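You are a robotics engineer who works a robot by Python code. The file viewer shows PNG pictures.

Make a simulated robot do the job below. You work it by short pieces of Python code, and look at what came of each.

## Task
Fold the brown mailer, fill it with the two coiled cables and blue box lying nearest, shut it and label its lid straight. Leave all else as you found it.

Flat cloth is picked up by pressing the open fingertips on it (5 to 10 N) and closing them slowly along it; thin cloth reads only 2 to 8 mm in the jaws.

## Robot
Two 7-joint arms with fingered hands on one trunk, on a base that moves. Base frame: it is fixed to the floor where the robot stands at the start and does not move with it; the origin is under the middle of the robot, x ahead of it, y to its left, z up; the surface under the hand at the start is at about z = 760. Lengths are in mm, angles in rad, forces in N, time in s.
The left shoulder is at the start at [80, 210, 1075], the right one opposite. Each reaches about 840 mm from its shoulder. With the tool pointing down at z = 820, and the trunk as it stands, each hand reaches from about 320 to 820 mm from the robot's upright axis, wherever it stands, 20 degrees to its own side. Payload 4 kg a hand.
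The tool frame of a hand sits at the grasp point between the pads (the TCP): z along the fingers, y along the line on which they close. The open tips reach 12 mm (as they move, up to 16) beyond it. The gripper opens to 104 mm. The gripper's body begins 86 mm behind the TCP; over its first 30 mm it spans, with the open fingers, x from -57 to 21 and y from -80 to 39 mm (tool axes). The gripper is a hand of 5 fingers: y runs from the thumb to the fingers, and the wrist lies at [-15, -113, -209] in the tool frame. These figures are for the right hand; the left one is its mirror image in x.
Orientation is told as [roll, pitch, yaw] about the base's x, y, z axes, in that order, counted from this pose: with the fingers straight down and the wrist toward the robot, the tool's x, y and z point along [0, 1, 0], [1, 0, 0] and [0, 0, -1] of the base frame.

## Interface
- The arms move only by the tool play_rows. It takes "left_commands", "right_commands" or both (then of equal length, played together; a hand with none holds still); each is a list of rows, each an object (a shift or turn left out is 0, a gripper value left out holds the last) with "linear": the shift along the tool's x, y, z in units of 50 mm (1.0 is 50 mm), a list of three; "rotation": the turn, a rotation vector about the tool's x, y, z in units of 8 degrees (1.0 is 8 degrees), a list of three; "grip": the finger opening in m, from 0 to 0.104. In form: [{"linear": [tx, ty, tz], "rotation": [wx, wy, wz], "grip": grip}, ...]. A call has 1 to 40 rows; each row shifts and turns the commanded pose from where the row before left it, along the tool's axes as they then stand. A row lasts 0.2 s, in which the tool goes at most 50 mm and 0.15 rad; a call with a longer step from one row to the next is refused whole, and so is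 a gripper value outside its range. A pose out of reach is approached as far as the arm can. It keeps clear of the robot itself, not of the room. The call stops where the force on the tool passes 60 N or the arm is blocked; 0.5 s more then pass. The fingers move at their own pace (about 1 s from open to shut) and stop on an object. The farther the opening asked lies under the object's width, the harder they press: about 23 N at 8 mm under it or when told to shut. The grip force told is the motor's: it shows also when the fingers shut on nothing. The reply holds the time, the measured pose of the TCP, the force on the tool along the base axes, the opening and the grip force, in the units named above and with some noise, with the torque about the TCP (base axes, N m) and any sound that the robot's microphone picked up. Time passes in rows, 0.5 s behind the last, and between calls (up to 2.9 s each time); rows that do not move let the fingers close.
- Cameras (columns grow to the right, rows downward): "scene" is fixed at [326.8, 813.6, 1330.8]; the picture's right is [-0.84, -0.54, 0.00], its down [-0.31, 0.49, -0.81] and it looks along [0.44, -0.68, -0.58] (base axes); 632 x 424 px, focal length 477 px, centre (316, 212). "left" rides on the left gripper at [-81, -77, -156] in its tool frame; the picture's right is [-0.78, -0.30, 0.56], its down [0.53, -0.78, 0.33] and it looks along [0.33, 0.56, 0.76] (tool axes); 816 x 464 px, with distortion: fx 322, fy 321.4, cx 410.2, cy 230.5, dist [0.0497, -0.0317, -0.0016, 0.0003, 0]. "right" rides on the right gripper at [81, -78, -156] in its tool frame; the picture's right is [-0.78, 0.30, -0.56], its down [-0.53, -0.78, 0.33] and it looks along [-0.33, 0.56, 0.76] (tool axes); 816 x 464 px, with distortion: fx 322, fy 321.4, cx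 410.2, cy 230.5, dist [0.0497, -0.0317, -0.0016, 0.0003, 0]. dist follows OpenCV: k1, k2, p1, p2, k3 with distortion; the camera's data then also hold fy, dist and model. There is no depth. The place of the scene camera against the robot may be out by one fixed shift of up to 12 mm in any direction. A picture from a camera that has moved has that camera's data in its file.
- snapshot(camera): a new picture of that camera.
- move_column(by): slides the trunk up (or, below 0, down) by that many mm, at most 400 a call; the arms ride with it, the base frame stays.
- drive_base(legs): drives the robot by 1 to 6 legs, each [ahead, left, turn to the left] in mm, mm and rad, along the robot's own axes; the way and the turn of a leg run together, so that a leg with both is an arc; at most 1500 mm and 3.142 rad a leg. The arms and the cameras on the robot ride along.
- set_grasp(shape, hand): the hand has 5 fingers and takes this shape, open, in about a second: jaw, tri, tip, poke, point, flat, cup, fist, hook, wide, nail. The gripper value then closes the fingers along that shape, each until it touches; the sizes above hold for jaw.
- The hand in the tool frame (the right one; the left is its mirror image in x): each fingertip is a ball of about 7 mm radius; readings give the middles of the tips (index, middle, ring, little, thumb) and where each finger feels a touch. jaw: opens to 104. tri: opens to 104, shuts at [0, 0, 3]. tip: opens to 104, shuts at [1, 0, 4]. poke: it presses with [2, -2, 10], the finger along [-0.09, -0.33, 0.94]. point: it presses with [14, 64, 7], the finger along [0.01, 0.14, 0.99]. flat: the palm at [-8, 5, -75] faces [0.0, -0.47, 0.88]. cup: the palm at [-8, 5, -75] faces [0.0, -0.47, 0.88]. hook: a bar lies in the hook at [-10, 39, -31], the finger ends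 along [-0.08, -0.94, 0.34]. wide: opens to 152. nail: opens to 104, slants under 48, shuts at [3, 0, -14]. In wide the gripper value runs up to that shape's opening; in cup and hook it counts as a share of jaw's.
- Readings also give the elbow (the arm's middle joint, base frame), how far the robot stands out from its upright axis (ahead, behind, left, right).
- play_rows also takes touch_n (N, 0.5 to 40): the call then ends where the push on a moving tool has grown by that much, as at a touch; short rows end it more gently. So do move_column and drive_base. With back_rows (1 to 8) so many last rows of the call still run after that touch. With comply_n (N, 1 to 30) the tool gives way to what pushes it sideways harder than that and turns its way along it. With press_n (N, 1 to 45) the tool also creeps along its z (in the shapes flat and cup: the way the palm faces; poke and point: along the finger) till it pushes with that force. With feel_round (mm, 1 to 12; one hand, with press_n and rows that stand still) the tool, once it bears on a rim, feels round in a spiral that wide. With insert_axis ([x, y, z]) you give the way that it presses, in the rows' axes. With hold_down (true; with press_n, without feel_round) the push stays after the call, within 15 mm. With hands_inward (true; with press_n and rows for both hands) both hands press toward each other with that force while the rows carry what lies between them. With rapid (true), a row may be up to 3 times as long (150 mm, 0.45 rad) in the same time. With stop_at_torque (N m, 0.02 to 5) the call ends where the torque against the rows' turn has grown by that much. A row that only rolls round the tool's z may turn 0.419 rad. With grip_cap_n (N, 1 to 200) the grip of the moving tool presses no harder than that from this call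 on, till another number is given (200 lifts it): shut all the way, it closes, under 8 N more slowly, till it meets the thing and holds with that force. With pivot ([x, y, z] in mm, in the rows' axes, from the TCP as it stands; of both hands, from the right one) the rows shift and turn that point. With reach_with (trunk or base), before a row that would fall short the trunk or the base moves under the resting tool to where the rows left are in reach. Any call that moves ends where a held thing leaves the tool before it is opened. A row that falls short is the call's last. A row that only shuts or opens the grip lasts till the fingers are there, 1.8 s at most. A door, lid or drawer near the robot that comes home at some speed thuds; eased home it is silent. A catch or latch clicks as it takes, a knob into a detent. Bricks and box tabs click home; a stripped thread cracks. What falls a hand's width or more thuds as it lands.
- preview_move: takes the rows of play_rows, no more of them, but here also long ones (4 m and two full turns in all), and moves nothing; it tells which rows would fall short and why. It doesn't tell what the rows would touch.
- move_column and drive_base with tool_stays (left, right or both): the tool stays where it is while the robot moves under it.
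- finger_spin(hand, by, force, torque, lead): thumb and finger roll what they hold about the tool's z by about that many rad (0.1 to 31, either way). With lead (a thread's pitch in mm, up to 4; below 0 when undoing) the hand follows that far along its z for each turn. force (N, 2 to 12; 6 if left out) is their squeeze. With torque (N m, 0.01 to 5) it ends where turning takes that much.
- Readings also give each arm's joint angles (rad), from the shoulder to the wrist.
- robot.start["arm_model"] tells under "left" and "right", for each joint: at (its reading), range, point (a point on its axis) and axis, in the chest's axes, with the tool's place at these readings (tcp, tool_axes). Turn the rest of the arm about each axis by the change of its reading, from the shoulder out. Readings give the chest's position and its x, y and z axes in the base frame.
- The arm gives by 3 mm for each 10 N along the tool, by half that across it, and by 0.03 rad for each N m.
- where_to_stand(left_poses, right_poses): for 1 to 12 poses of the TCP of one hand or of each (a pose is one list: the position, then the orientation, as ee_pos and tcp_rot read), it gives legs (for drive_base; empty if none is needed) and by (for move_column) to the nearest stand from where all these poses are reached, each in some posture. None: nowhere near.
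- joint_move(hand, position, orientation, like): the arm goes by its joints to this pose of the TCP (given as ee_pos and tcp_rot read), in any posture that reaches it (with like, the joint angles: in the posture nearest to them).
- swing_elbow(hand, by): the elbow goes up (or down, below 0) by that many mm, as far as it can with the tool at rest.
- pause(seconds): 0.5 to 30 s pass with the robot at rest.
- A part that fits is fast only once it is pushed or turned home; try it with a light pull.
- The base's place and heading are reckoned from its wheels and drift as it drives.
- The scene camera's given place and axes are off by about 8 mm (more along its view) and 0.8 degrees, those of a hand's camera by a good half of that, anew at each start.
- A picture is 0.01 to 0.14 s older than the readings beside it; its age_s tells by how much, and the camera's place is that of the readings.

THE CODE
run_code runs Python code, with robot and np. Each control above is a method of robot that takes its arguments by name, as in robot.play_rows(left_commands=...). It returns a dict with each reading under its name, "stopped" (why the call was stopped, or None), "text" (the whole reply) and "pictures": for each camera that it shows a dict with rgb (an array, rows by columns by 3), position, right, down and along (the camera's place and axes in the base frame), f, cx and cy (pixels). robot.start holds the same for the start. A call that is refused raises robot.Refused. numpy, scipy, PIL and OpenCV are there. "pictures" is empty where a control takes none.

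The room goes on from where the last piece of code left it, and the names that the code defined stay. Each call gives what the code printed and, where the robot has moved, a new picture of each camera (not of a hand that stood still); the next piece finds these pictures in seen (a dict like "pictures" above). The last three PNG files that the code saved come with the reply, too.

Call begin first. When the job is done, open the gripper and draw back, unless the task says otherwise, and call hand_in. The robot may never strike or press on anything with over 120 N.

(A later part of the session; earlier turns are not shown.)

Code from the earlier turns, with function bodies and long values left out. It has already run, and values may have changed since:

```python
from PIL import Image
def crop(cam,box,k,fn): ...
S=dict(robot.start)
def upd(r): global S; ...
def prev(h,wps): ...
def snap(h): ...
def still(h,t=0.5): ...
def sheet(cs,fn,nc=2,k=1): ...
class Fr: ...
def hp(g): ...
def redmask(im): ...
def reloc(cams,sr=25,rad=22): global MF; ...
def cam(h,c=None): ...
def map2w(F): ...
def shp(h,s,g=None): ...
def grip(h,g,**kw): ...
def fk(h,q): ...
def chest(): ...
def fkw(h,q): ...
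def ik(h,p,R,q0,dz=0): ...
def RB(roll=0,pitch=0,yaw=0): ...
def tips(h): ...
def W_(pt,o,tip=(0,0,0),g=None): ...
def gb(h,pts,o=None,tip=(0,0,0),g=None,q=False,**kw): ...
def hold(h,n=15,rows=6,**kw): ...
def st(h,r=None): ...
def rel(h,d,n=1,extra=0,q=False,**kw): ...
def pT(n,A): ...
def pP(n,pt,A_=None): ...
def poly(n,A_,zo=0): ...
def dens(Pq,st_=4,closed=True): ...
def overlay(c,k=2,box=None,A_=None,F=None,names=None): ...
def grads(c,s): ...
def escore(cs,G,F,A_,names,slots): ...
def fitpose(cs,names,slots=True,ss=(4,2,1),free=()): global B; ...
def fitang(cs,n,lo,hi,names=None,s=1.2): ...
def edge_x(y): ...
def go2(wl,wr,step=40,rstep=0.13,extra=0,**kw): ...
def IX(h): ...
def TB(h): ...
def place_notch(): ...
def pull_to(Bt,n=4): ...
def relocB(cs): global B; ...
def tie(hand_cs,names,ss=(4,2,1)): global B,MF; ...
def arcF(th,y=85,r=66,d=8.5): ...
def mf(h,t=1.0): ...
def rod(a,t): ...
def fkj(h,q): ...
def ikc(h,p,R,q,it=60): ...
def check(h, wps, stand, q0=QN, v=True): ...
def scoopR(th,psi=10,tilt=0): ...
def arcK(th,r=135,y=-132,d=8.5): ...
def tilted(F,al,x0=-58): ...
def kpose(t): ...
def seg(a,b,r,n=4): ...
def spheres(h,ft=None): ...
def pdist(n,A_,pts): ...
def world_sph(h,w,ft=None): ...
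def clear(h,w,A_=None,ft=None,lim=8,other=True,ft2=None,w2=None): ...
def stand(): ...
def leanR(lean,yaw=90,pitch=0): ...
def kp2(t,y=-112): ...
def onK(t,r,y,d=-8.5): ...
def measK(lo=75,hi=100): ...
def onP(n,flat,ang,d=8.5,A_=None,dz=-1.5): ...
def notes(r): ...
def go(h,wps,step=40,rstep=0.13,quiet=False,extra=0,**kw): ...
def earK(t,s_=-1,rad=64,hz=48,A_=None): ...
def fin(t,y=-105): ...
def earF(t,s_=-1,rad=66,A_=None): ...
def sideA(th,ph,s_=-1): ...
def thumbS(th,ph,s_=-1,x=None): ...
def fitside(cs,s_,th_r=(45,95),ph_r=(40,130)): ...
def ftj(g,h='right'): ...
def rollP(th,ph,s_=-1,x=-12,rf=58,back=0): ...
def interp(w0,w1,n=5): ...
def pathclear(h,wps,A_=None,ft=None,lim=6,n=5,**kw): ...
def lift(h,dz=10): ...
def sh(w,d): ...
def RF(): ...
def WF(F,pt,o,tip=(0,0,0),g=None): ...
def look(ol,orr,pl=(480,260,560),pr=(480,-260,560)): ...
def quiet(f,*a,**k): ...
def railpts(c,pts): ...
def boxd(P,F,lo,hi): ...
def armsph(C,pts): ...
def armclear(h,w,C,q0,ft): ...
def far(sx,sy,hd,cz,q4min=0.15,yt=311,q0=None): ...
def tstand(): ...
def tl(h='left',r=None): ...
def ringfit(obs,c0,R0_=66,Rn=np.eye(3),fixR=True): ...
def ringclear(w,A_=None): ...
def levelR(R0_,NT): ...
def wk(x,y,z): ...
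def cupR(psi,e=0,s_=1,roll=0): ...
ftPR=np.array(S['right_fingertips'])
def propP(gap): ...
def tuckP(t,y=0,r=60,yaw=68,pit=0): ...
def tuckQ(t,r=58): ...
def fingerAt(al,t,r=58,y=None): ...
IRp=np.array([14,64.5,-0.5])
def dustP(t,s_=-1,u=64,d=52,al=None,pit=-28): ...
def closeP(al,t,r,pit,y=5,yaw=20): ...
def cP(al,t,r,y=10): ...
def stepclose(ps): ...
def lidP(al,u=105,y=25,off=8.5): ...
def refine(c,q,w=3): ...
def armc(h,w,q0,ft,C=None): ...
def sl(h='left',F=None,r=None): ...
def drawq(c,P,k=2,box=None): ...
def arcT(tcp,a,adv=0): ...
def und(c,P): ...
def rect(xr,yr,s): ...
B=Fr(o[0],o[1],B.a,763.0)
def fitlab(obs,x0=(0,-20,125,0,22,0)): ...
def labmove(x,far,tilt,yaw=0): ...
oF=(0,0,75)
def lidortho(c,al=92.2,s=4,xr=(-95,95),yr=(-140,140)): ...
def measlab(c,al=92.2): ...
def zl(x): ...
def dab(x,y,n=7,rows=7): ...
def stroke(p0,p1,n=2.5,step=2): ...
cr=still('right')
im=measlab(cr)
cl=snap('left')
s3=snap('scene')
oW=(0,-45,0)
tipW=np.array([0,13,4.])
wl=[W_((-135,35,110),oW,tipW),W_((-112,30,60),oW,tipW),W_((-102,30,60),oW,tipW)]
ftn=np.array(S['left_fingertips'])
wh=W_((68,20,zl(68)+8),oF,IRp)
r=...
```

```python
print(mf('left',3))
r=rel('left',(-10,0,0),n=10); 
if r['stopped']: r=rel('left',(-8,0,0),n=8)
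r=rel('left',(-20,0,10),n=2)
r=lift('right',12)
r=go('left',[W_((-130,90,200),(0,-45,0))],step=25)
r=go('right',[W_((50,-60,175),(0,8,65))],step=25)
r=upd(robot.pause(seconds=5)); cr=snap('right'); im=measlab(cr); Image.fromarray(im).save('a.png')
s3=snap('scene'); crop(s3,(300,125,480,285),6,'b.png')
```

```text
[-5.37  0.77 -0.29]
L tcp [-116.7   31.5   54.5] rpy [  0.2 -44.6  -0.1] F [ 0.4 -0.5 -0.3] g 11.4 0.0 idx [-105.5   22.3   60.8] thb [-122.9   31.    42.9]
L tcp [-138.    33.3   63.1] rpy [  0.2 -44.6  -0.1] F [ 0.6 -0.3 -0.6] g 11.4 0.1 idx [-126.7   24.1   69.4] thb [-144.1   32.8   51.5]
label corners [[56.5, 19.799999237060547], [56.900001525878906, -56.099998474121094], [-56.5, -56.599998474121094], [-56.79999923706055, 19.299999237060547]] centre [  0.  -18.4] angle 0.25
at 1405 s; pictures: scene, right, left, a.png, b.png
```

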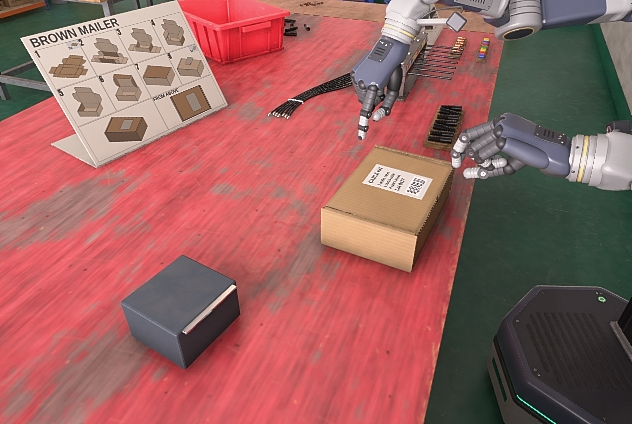

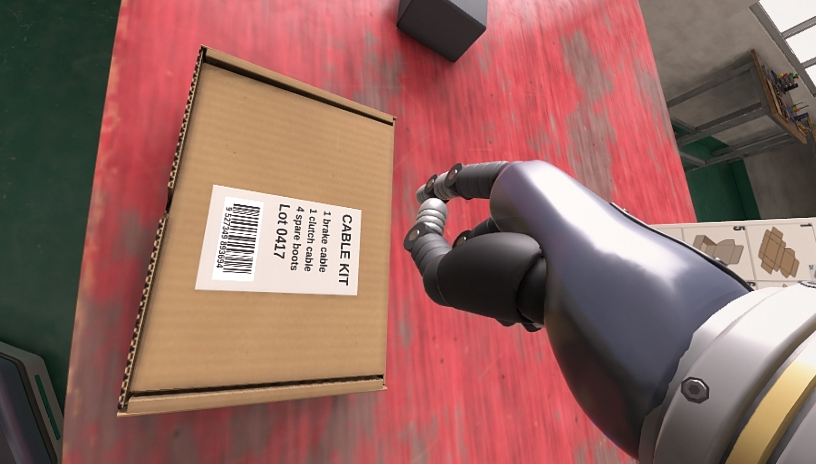

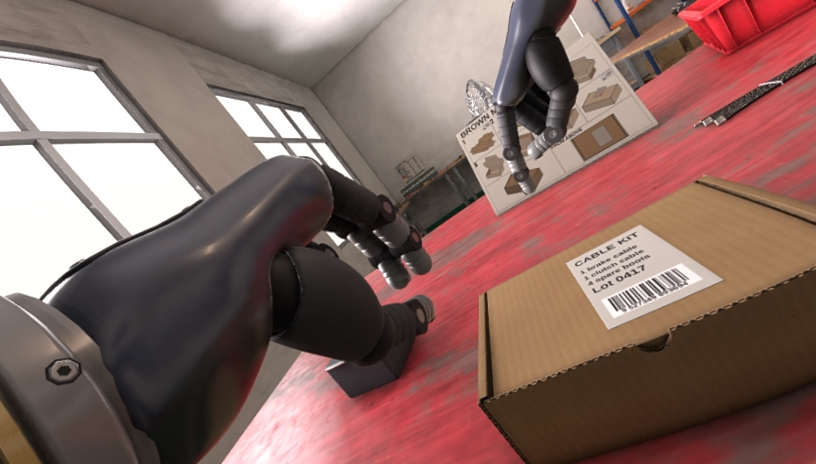

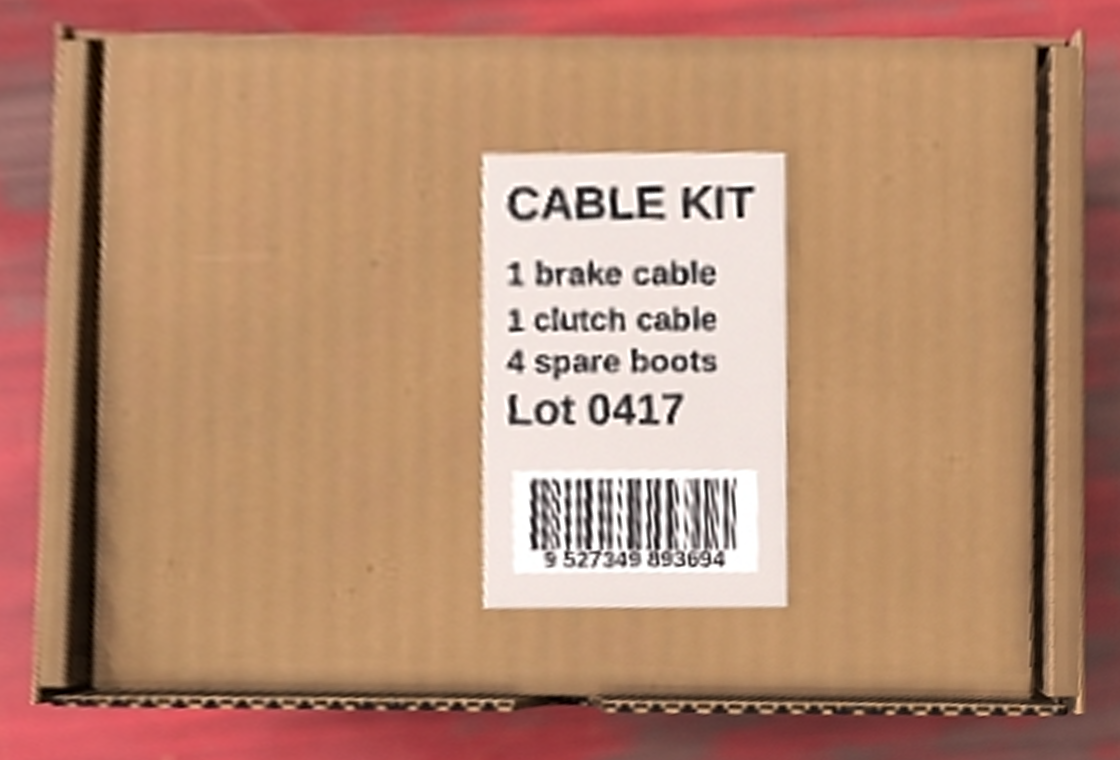

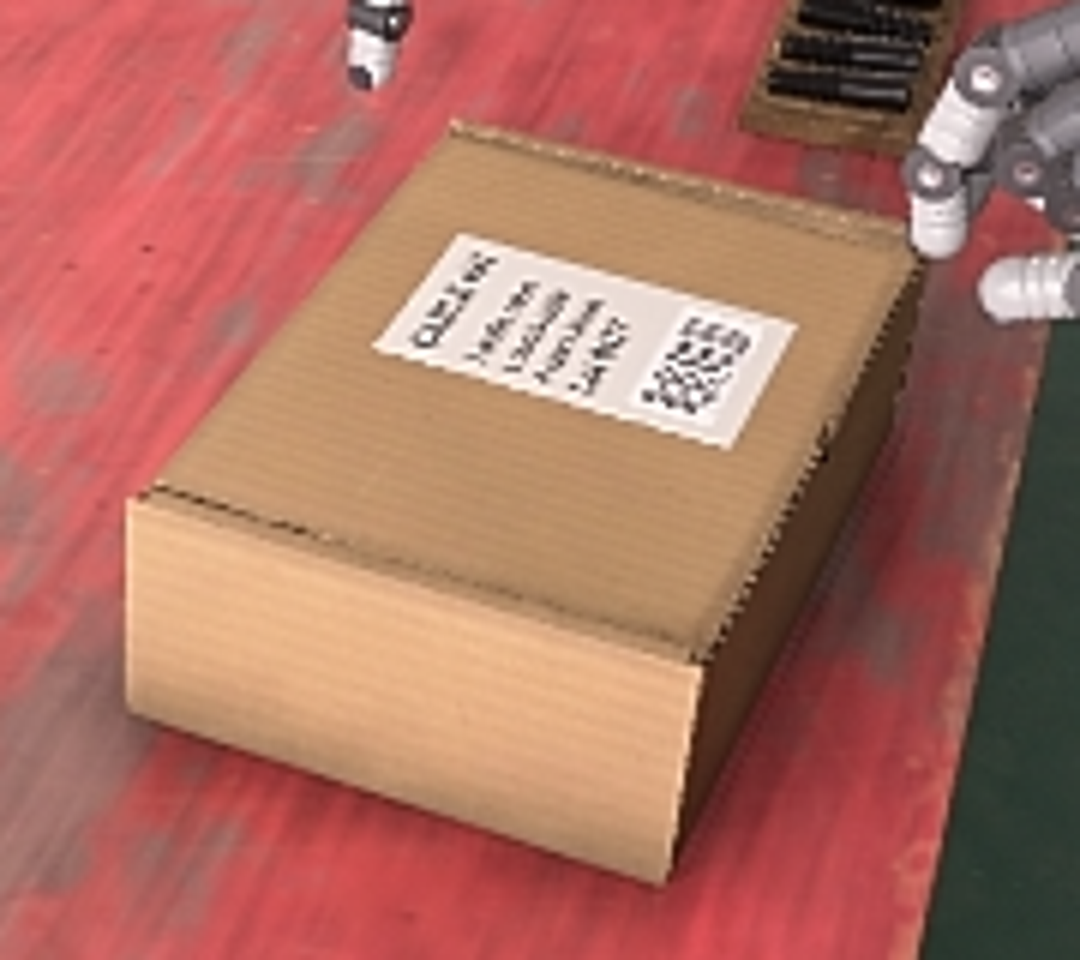

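```python
wl=[W_((-200,140,290),(0,-15,10))]; wr=[W_((-20,-130,300),(0,0,60)),W_((-110,-290,300),(0,0,50))]
prev('left',wl); prev('right',wr)
r=go('left',wl); st('left',r); r=go('right',wr); st('right',r)
upd(robot.set_grasp(shape='jaw',hand='left')); upd(robot.set_grasp(shape='jaw',hand='right'))
grip('left',100,grip_cap_n=200); grip('right',100)
sa=snap('scene'); r=upd(robot.pause(seconds=25)); sb=snap('scene'); cr=snap('right'); cl=snap('left')
sheet([robot.start['pictures']['scene'],sb],'a.png',k=1.3)
sheet([Image.fromarray(c['rgb']).crop((300,125,480,285)).resize((720,640),Image.BICUBIC) for c in (sa,sb)],'b.png'); st('left'); st('right')
```

```text
every row is in reach
left fingertips at the last pose, as now bent (base frame): [[402.0, 225.0, 1053.0], [398.0, 242.0, 1053.0], [361.0, 249.0, 1105.0], [355.0, 259.0, 1112.0], [376.0, 227.0, 1047.0]]
every row is in reach
right fingertips at the last pose, as now bent (base frame): [[543.0, -131.0, 1063.0], [524.0, -202.0, 1120.0], [534.0, -213.0, 1125.0], [544.0, -220.0, 1129.0], [522.0, -155.0, 1090.0]]
L tcp [-200.8  141.6  290.8] rpy [  0.  -15.2   9.9] F [ 0.1 -0.3  0.1] g 11.4 0.2 idx [-186.5  134.8  290.8] thb [-211.6  139.3  283.8]
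R tcp [-111.2 -291.9  298.9] rpy [ 0.4  0.  50.3] F [ 0.5 -0.7 -0.2] g 0.0 0.0 idx [ -81.6 -234.4  298.6] thb [-105.3 -257.2  326. ]
L tcp [-202.   140.5  290.5] rpy [  0.  -15.    9.9] F [-0.7  0.4 -0.2] g 97.2 0.0 idx [-145.6  144.5  303.3] thb [-256.3  130.9  273.3]
R tcp [-111.2 -292.   298.9] rpy [ 0.4  0.  50.3] F [-0.3  0.1  0.2] g 100.3 0.0 idx [ -79.7 -244.4  296. ] thb [-147.5 -336.1  296.7]
at 1438 s; pictures: scene, right, left, a.png, b.png
```

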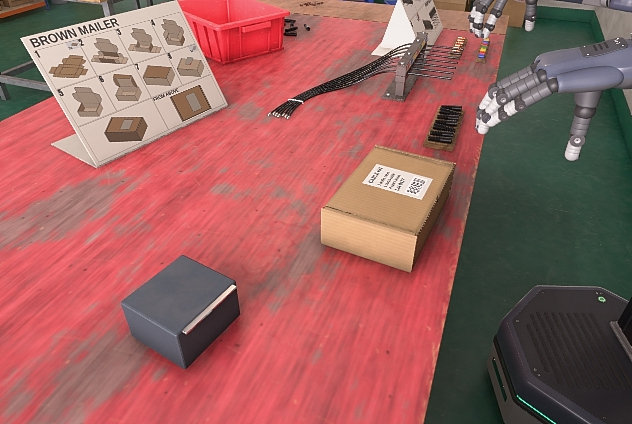

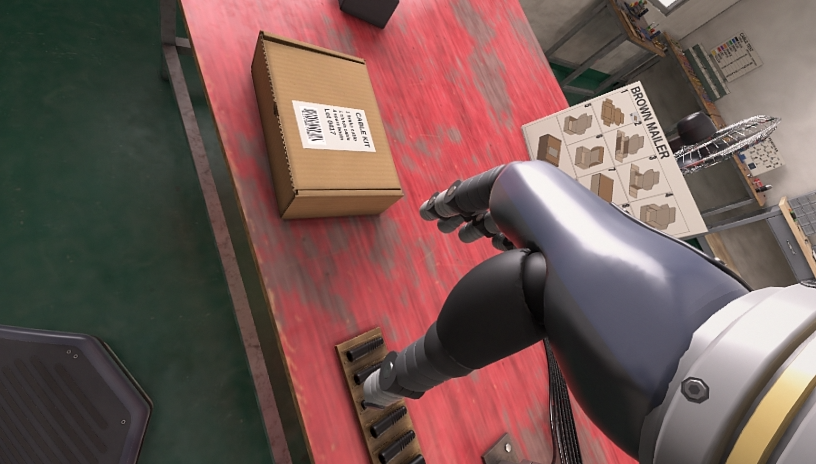

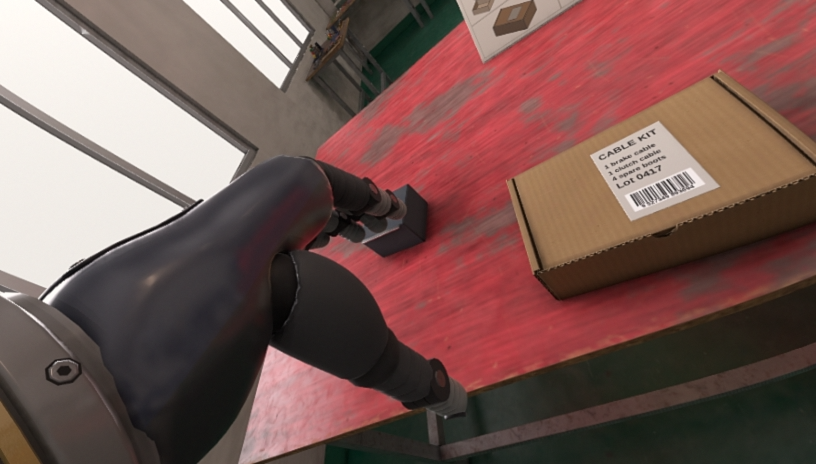

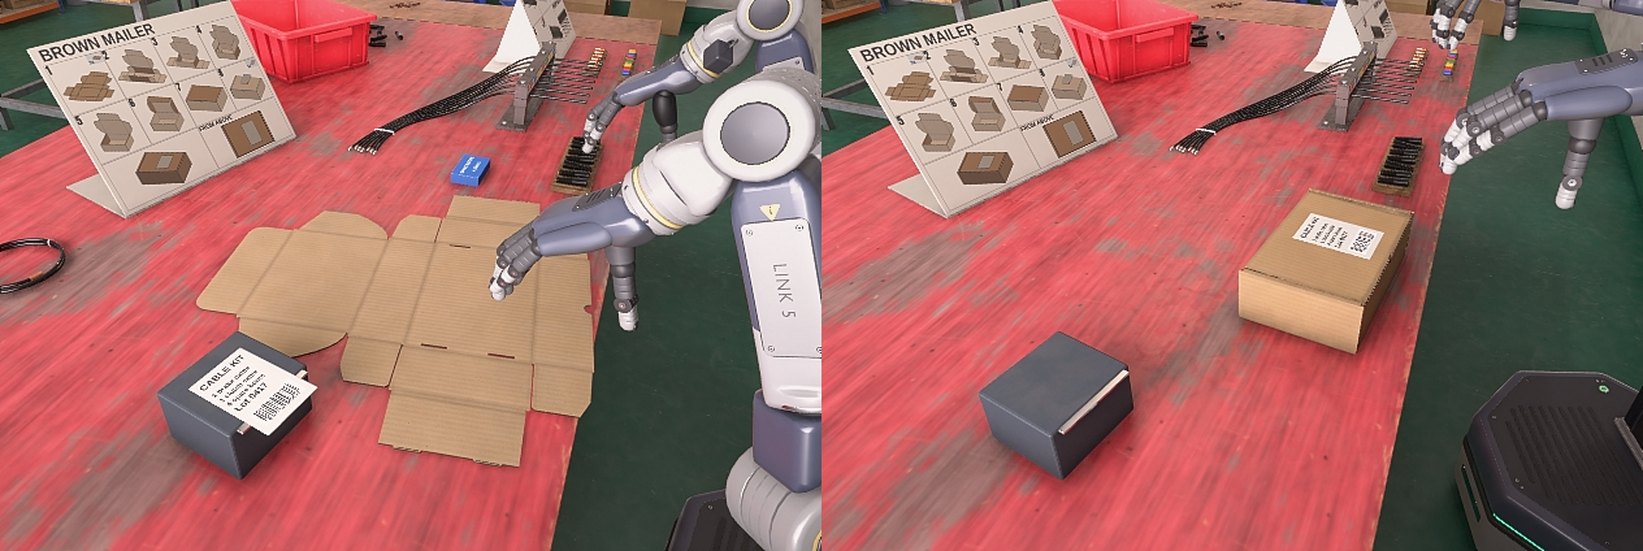

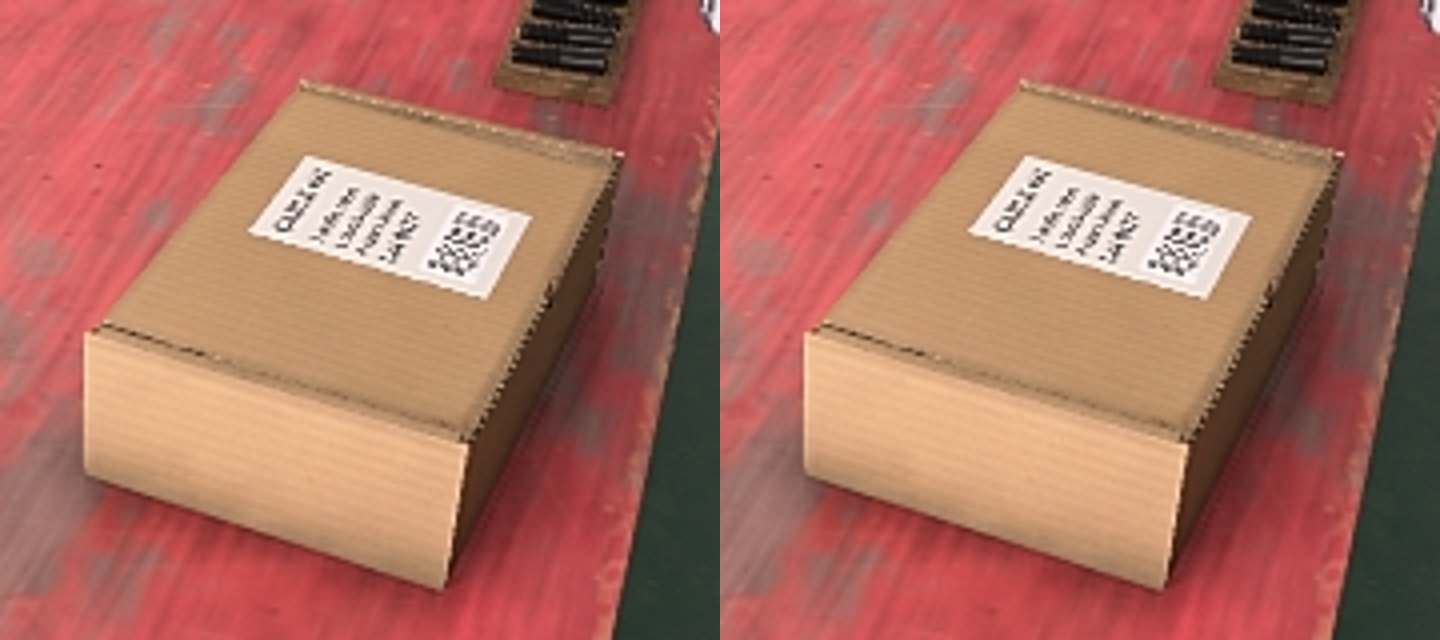

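Request:
hand_in()

```text
Handed in.
```

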